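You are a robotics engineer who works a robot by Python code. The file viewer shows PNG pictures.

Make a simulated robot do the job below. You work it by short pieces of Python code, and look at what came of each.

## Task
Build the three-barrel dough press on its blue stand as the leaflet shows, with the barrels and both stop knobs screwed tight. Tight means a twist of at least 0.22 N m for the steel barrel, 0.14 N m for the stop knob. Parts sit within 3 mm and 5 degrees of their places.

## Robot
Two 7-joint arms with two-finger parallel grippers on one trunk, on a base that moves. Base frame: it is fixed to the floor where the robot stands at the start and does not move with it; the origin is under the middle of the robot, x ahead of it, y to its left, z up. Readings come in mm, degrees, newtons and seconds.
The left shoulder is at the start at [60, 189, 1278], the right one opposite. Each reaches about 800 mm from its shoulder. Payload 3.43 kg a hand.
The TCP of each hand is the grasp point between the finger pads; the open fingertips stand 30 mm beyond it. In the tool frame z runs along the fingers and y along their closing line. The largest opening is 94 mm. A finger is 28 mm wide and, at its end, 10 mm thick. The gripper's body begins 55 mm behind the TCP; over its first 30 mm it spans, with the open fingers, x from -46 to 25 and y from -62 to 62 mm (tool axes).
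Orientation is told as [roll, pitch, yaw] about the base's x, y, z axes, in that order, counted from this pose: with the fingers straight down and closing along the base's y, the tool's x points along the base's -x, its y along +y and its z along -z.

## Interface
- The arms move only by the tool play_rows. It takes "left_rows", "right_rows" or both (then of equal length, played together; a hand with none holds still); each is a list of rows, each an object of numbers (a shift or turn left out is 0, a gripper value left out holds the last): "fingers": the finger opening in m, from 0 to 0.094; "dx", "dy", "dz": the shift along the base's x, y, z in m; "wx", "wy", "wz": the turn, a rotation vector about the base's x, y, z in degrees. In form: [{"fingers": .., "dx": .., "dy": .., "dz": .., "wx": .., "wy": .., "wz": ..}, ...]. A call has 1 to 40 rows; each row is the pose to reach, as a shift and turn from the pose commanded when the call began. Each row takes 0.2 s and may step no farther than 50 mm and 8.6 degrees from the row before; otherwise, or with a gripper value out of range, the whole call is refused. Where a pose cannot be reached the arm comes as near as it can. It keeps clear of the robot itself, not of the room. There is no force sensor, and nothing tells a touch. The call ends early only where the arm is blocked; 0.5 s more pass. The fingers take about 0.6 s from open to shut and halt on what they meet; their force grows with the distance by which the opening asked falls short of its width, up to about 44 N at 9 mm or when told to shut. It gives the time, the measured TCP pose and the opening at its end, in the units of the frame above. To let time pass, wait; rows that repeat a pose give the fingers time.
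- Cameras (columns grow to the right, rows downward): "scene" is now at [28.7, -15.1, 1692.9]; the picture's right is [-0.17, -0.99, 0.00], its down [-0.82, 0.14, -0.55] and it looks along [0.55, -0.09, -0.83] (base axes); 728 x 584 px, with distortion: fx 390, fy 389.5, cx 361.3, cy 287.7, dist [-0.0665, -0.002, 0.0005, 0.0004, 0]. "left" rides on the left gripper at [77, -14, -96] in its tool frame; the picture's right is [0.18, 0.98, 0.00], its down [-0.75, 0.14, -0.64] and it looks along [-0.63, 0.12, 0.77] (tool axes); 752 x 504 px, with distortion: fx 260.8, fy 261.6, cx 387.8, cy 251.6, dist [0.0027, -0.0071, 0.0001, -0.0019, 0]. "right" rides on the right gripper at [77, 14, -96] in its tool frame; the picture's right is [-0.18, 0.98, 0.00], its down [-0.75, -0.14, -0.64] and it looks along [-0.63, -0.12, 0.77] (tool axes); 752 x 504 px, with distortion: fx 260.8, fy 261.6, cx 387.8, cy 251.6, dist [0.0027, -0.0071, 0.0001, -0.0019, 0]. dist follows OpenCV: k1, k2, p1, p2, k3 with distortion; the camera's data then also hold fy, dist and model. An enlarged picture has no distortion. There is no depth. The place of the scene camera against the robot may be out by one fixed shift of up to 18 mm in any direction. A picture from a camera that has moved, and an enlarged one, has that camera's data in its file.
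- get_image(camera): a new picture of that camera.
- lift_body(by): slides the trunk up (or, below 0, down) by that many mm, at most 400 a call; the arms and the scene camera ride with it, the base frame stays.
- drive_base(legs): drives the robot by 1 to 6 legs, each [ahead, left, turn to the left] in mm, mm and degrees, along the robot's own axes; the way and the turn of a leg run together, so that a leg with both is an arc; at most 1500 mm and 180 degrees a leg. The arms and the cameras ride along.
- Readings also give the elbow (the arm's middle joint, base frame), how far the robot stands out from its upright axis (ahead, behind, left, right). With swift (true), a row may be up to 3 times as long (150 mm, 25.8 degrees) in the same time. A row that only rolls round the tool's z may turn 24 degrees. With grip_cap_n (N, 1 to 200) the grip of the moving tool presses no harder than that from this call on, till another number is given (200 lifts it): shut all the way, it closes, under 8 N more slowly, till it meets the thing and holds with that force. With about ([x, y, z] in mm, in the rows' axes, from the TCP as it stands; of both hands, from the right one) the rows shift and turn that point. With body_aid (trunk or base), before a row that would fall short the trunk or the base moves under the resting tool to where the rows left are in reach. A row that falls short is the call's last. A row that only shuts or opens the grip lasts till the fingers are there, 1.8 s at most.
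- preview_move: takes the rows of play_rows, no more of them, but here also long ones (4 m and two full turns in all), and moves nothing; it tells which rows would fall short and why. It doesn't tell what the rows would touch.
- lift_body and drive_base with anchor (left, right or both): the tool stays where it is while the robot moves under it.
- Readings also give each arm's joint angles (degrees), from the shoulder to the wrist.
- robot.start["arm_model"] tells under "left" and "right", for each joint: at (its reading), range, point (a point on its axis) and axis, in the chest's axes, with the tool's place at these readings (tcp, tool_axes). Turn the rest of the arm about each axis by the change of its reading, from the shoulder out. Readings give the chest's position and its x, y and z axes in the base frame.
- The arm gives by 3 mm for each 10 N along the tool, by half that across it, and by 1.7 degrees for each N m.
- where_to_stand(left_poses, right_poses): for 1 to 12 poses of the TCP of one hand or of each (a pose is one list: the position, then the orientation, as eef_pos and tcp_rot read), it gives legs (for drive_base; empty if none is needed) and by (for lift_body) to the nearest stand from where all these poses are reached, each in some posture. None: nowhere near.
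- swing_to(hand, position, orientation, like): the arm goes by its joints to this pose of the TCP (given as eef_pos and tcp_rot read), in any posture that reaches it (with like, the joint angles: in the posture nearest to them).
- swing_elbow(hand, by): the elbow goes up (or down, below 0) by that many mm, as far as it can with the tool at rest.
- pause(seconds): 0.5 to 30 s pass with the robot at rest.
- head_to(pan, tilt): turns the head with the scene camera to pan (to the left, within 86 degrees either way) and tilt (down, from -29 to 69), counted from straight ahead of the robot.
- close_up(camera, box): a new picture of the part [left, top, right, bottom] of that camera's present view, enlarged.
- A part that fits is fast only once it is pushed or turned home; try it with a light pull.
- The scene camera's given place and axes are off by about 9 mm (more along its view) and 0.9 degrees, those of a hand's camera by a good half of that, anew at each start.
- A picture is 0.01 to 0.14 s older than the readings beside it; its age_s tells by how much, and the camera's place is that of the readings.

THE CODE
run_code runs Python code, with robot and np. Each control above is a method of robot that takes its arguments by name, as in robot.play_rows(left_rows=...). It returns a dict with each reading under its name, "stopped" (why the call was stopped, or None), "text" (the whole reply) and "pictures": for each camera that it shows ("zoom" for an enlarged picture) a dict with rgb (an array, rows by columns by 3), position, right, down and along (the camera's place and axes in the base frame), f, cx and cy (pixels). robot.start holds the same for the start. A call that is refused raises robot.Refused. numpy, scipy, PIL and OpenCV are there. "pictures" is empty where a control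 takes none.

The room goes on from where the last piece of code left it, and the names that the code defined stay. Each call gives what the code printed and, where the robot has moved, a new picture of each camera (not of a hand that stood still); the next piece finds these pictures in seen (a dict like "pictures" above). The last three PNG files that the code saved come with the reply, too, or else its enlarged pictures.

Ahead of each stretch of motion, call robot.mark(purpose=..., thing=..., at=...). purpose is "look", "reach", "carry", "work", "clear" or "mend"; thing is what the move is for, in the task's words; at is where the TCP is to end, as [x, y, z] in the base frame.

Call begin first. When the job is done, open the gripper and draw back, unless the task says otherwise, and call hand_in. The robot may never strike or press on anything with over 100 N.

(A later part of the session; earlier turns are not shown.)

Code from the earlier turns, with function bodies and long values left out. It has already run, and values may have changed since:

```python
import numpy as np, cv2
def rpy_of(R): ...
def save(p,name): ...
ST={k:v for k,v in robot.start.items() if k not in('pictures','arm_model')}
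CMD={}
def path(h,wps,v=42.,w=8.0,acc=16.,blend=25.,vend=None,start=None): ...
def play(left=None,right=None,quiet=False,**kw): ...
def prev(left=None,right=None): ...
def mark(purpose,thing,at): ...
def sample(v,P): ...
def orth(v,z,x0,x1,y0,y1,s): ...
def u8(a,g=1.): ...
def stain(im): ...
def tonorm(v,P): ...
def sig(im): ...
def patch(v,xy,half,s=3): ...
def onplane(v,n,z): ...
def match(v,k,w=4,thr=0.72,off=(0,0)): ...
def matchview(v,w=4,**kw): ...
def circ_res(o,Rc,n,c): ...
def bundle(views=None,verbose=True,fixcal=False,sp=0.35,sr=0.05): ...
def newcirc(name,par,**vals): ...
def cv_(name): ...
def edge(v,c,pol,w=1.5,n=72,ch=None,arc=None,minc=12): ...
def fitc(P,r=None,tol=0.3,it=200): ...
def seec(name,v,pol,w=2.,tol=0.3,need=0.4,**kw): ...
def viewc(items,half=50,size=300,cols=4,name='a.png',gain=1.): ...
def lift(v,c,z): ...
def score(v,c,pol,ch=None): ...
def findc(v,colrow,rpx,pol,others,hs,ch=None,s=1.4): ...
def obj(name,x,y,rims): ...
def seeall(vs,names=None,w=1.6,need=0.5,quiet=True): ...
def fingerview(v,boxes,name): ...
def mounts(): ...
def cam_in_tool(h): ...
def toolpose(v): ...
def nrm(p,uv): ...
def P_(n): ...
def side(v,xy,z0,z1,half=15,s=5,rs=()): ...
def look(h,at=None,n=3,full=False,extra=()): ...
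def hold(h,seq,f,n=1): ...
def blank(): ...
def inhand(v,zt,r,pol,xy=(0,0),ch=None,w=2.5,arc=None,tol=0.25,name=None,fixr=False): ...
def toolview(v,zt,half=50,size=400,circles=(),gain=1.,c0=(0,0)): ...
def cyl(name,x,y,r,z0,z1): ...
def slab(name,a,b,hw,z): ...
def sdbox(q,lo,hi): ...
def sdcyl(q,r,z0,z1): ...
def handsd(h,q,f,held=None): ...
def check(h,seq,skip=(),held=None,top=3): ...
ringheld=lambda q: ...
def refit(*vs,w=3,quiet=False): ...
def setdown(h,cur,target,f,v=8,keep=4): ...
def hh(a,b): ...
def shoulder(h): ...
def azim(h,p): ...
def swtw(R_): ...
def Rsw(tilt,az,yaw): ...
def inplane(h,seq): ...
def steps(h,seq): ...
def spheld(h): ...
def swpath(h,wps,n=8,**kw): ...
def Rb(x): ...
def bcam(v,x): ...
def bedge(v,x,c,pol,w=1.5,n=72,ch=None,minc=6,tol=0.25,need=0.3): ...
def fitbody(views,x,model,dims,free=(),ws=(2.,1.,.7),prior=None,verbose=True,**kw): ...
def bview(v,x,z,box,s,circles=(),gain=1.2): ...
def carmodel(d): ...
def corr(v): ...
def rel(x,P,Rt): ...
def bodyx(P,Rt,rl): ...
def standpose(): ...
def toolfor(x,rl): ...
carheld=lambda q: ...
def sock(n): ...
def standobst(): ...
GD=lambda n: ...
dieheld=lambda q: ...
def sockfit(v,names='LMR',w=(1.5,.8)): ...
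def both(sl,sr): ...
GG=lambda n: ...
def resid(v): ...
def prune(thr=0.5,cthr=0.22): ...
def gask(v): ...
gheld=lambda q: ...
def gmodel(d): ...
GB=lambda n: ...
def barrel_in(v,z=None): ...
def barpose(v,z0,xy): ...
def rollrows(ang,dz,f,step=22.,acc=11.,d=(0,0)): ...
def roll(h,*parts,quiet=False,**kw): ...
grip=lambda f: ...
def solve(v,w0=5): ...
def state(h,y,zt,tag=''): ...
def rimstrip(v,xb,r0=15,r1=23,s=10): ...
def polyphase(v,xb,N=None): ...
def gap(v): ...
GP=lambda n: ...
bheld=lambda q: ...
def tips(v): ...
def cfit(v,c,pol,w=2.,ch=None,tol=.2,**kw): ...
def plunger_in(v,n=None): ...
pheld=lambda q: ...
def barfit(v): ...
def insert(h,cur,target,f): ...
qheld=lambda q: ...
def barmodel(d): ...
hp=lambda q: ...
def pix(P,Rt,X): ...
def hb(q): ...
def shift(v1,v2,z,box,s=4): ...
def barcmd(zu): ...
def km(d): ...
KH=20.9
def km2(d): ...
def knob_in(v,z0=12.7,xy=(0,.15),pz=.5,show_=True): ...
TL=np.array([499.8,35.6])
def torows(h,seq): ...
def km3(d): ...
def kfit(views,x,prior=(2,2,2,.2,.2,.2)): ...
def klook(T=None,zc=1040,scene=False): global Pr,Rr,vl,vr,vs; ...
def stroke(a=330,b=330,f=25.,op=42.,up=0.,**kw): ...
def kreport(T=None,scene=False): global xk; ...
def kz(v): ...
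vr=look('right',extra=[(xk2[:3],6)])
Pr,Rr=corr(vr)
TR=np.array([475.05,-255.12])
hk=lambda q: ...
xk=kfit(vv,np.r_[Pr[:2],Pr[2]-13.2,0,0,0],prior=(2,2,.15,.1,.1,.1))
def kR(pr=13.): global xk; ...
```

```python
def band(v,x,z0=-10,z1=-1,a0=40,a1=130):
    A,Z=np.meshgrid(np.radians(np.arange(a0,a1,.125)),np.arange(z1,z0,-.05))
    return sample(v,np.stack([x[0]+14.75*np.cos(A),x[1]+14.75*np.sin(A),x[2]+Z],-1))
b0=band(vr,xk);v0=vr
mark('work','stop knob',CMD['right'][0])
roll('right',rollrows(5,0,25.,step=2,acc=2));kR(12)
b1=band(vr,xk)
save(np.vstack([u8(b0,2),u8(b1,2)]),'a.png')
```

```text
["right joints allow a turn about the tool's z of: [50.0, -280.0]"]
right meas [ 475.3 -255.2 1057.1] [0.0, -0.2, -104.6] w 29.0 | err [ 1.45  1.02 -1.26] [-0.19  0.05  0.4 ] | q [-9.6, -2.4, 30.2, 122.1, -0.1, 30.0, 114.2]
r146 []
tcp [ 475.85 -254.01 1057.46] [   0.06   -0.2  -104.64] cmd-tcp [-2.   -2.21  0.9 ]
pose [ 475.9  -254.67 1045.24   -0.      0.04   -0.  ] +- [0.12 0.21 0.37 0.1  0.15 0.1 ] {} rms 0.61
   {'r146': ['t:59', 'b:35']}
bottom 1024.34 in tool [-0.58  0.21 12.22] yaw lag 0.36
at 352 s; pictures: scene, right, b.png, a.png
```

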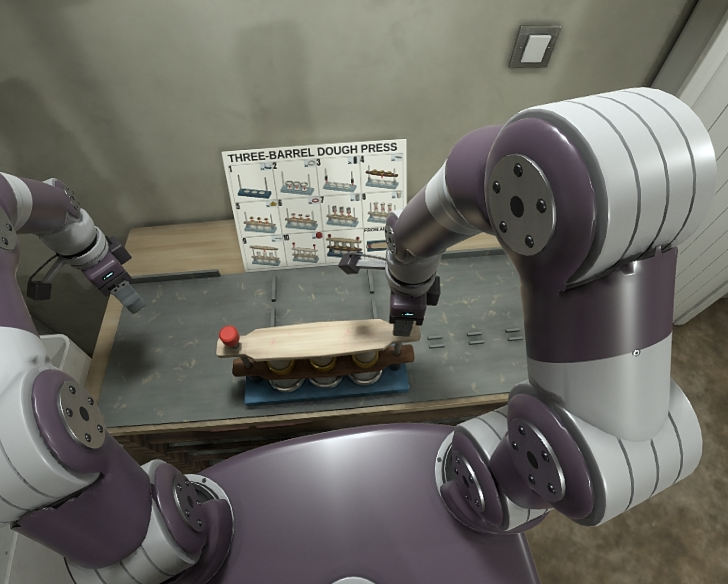

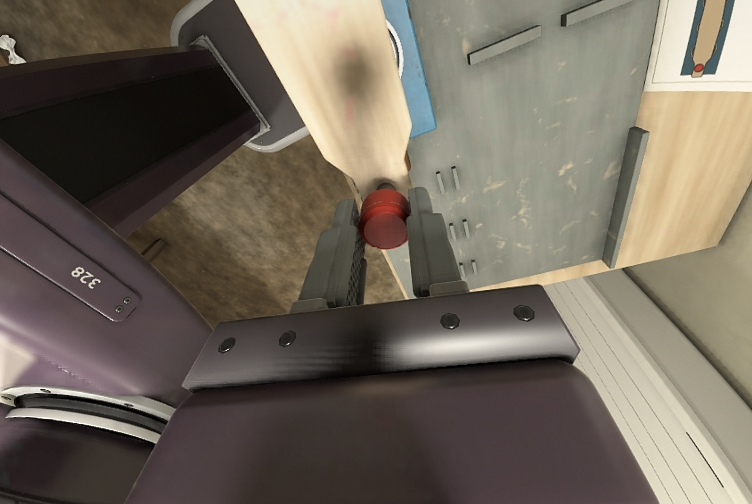

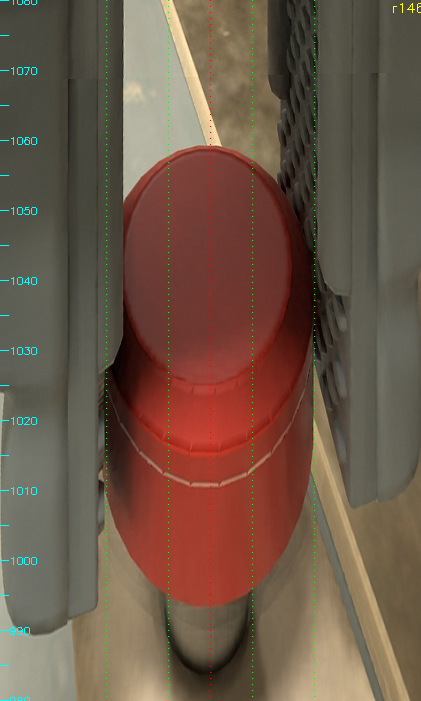

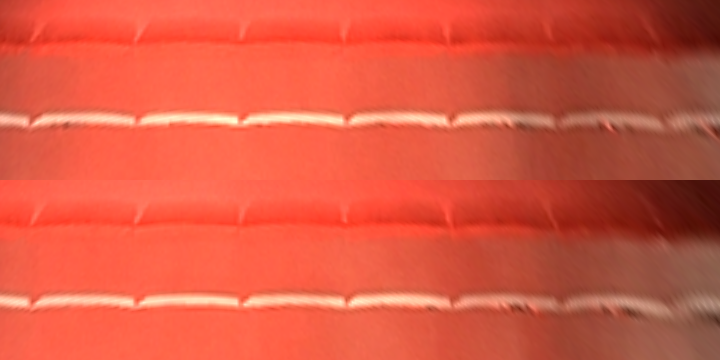

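```python
y0=rpy_of(Rr)[2];y0r=ST['right_tcp_rot'][2]
mark('clear','stop knob',CMD['right'][0])
roll('right',grip(48.))
kR(12);print('spring-back',y0-rpy_of(Rr)[2],y0r-ST['right_tcp_rot'][2],'->',(y0-rpy_of(Rr)[2])/1.7,'N m')
save(np.vstack([u8(b1,2),u8(band(vr,xk),2)]),'a.png')
```

```text
["right joints allow a turn about the tool's z of: [50.0, -280.0]"]
right meas [ 476.2 -253.9 1058.6] [0.0, 0.0, -105.2] w 47.8 | err [2.35 2.32 0.24] [ 0.   0.  -0.2] | q [-9.5, -2.4, 30.2, 122.1, -0.2, 30.1, 114.7]
r147 []
tcp [ 475.46 -254.83 1058.43] [  -0.01   -0.11 -105.27] cmd-tcp [-1.61 -1.39 -0.08]
pose [ 475.92 -254.78 1046.21   -0.     -0.     -0.01] +- [0.11 0.2  0.36 0.1  0.1  0.1 ] {} rms 0.58
   {'r147': ['t:69', 'b:37']}
bottom 1025.31 in tool [ 0.19  0.43 12.22] yaw lag -0.27
spring-back 0.6277287609097755 0.6000000000000085 -> 0.36925221229986793 N m
at 353 s; pictures: scene, right, b.png, a.png
```

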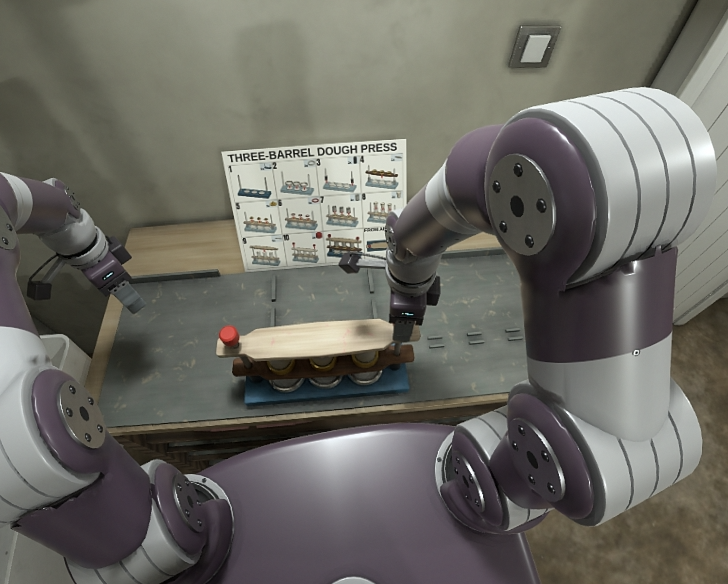

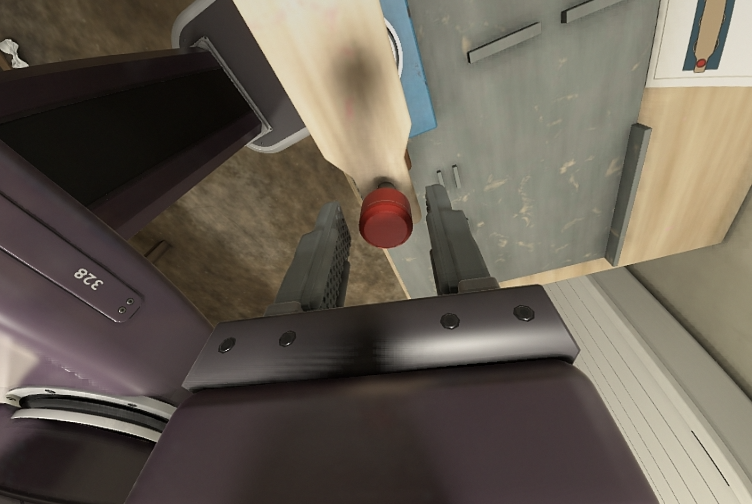

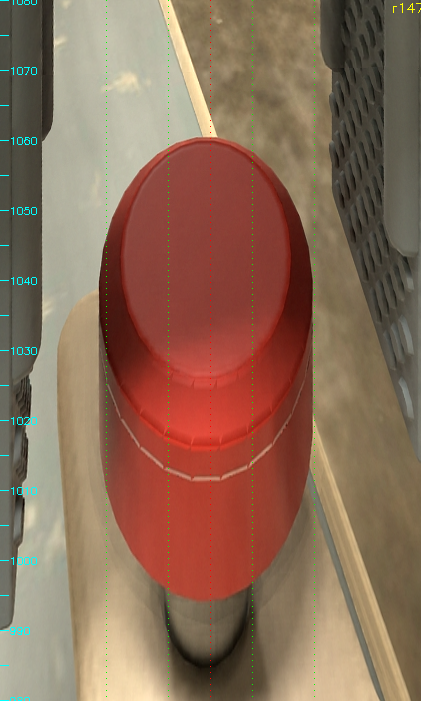

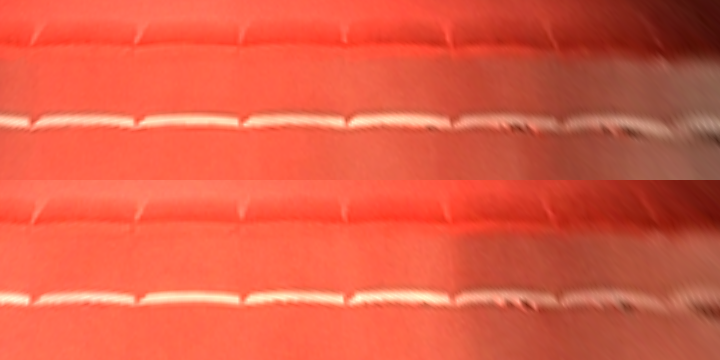

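```python
cyl('kR',*TR,15,1025,1046);p=CMD['right'][0]
sr=path('right',[(p+[0,0,45],),(np.r_[490,-450,1110],None,70.)],v=42,acc=14,blend=20)
check('right',sr,top=3);r=prev(right=sr);assert 'every row' in r['text']
mark('clear','stop knob',sr[-1][0])
play(right=sr)
vs=look('scene',extra=[(np.r_[TR,1036],6),(np.r_[TL,1036],6)]);solve(vs)
vl=look('left',extra=[(np.r_[TL,1036],6),(np.r_[sock('L'),950],3)]);solve(vl)
for n,T in(('L',TL),('R',TR)):
    x=kfit([vs]+([vl] if n=='L' else []),np.r_[T,1045.8,0,0,0],prior=(.3,.3,2,.1,.1,.1));print(n,x[:2]-T,x[2]-KH)
a=robot.close_up(camera='scene',box=[205,300,435,420])['pictures']['zoom']['rgb']
b=robot.close_up(camera='left',box=[0,80,300,340])['pictures']['zoom']['rgb']
c=robot.close_up(camera='scene',box=[300,215,410,275])['pictures']['zoom']['rgb']
save(a,'a.png');save(b,'b.png');save(c,'c.png')
```

```text
right 9 rows; clear: [((8.7, 'tip', 1), 'kR'), ((17.6, 'tip', 0), 'postR'), ((31.3, 'tip', 0), 'bar2')]
9 rows: every row is in reach
   ["right joints allow a turn about the tool's z of: [90.0, -240.0]"]
right meas [ 492.9 -448.7 1108.3] [-0.3, 0.0, -105.3] w 69.9 | err [ 2.9  1.3 -1.7] [ 0.08  0.29 -0.3 ] | q [28.5, 2.0, 23.3, 111.6, 0.0, 43.2, 76.7]
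s148 []
drop s148 7;drop s148 8;drop s148 13;drop s148 27;drop s148 35;l149 []
drop s148 2;drop s148 31;drop s148 32;pose [ 499.91   35.72 1045.82   -0.      0.14   -0.02] +- [0.08 0.1  0.07 0.1  0.3  0.11] {} rms 0.44
   {'s148': ['t:72', 'b:36'], 'l149': ['t:66', 'b:35']}
L [0.11 0.12] 1024.915097382318
pose [ 475.14 -254.58 1045.84    0.     -0.01    0.  ] +- [0.38 0.18 0.79 0.1  0.1  0.1 ] {} rms 0.21
   {'s148': ['t:72', 'b:38']}
R [0.09 0.54] 1024.9375489401327
at 355 s; pictures: scene, right, a.png, b.png, c.png
```

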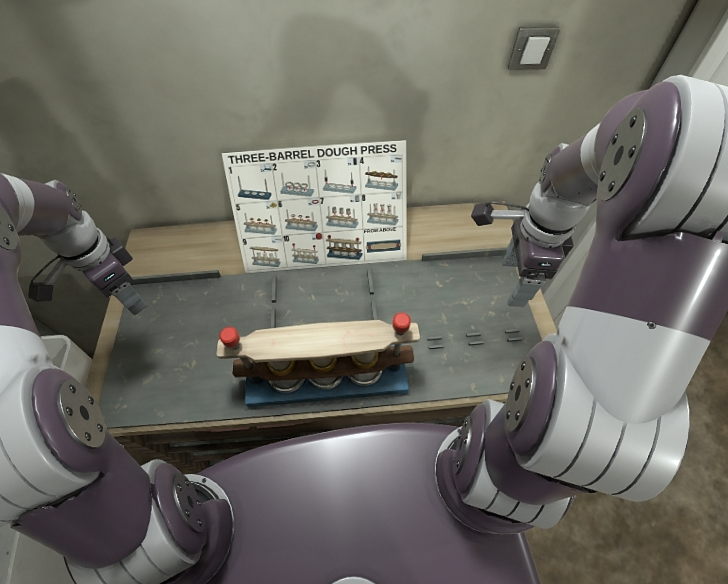

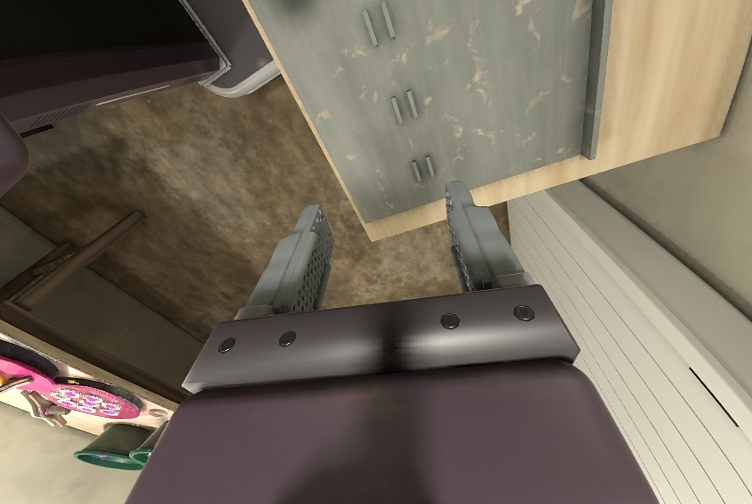

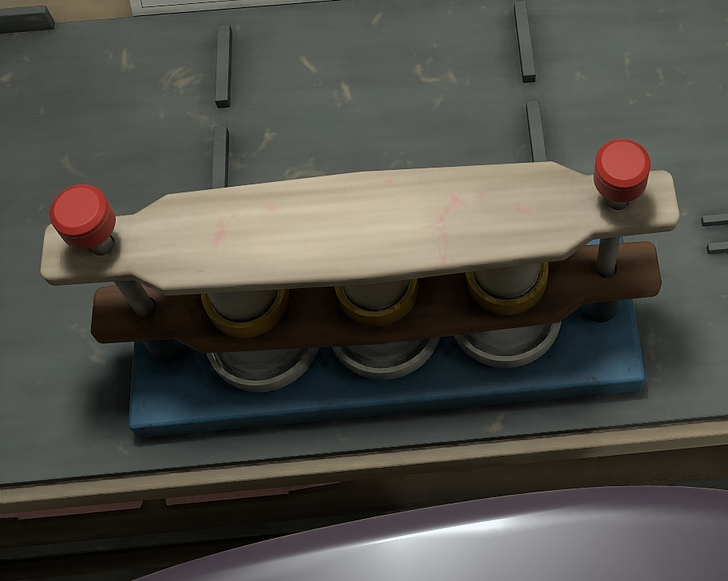

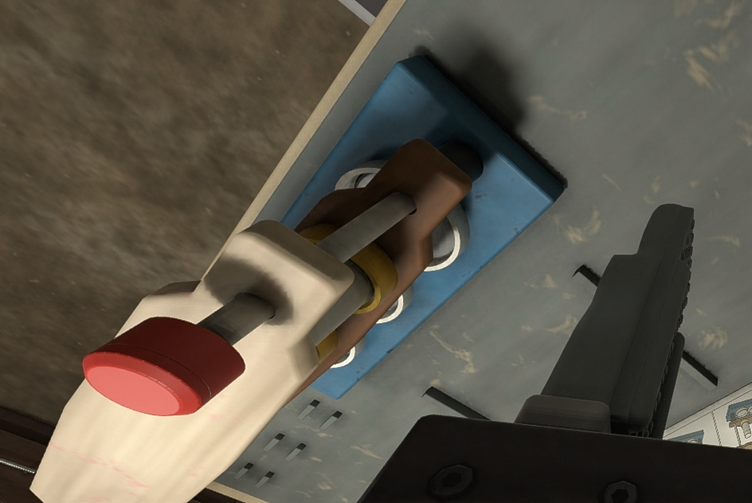

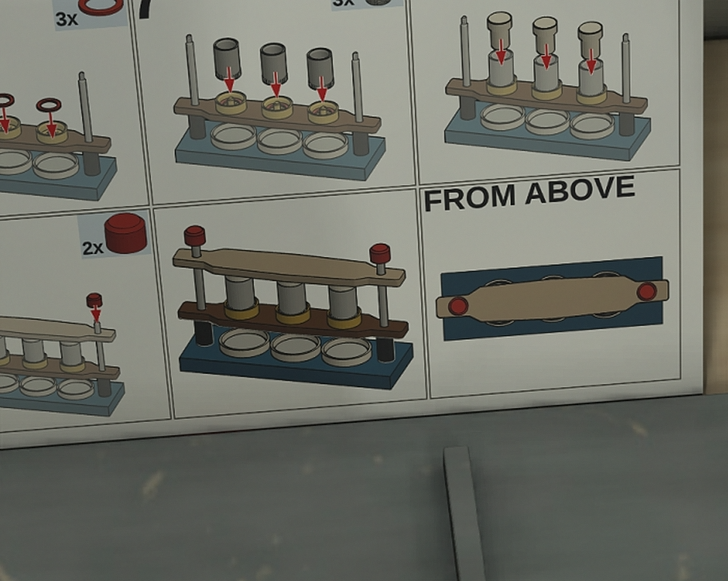

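Request:
hand_in()

```text
Handed in.
```

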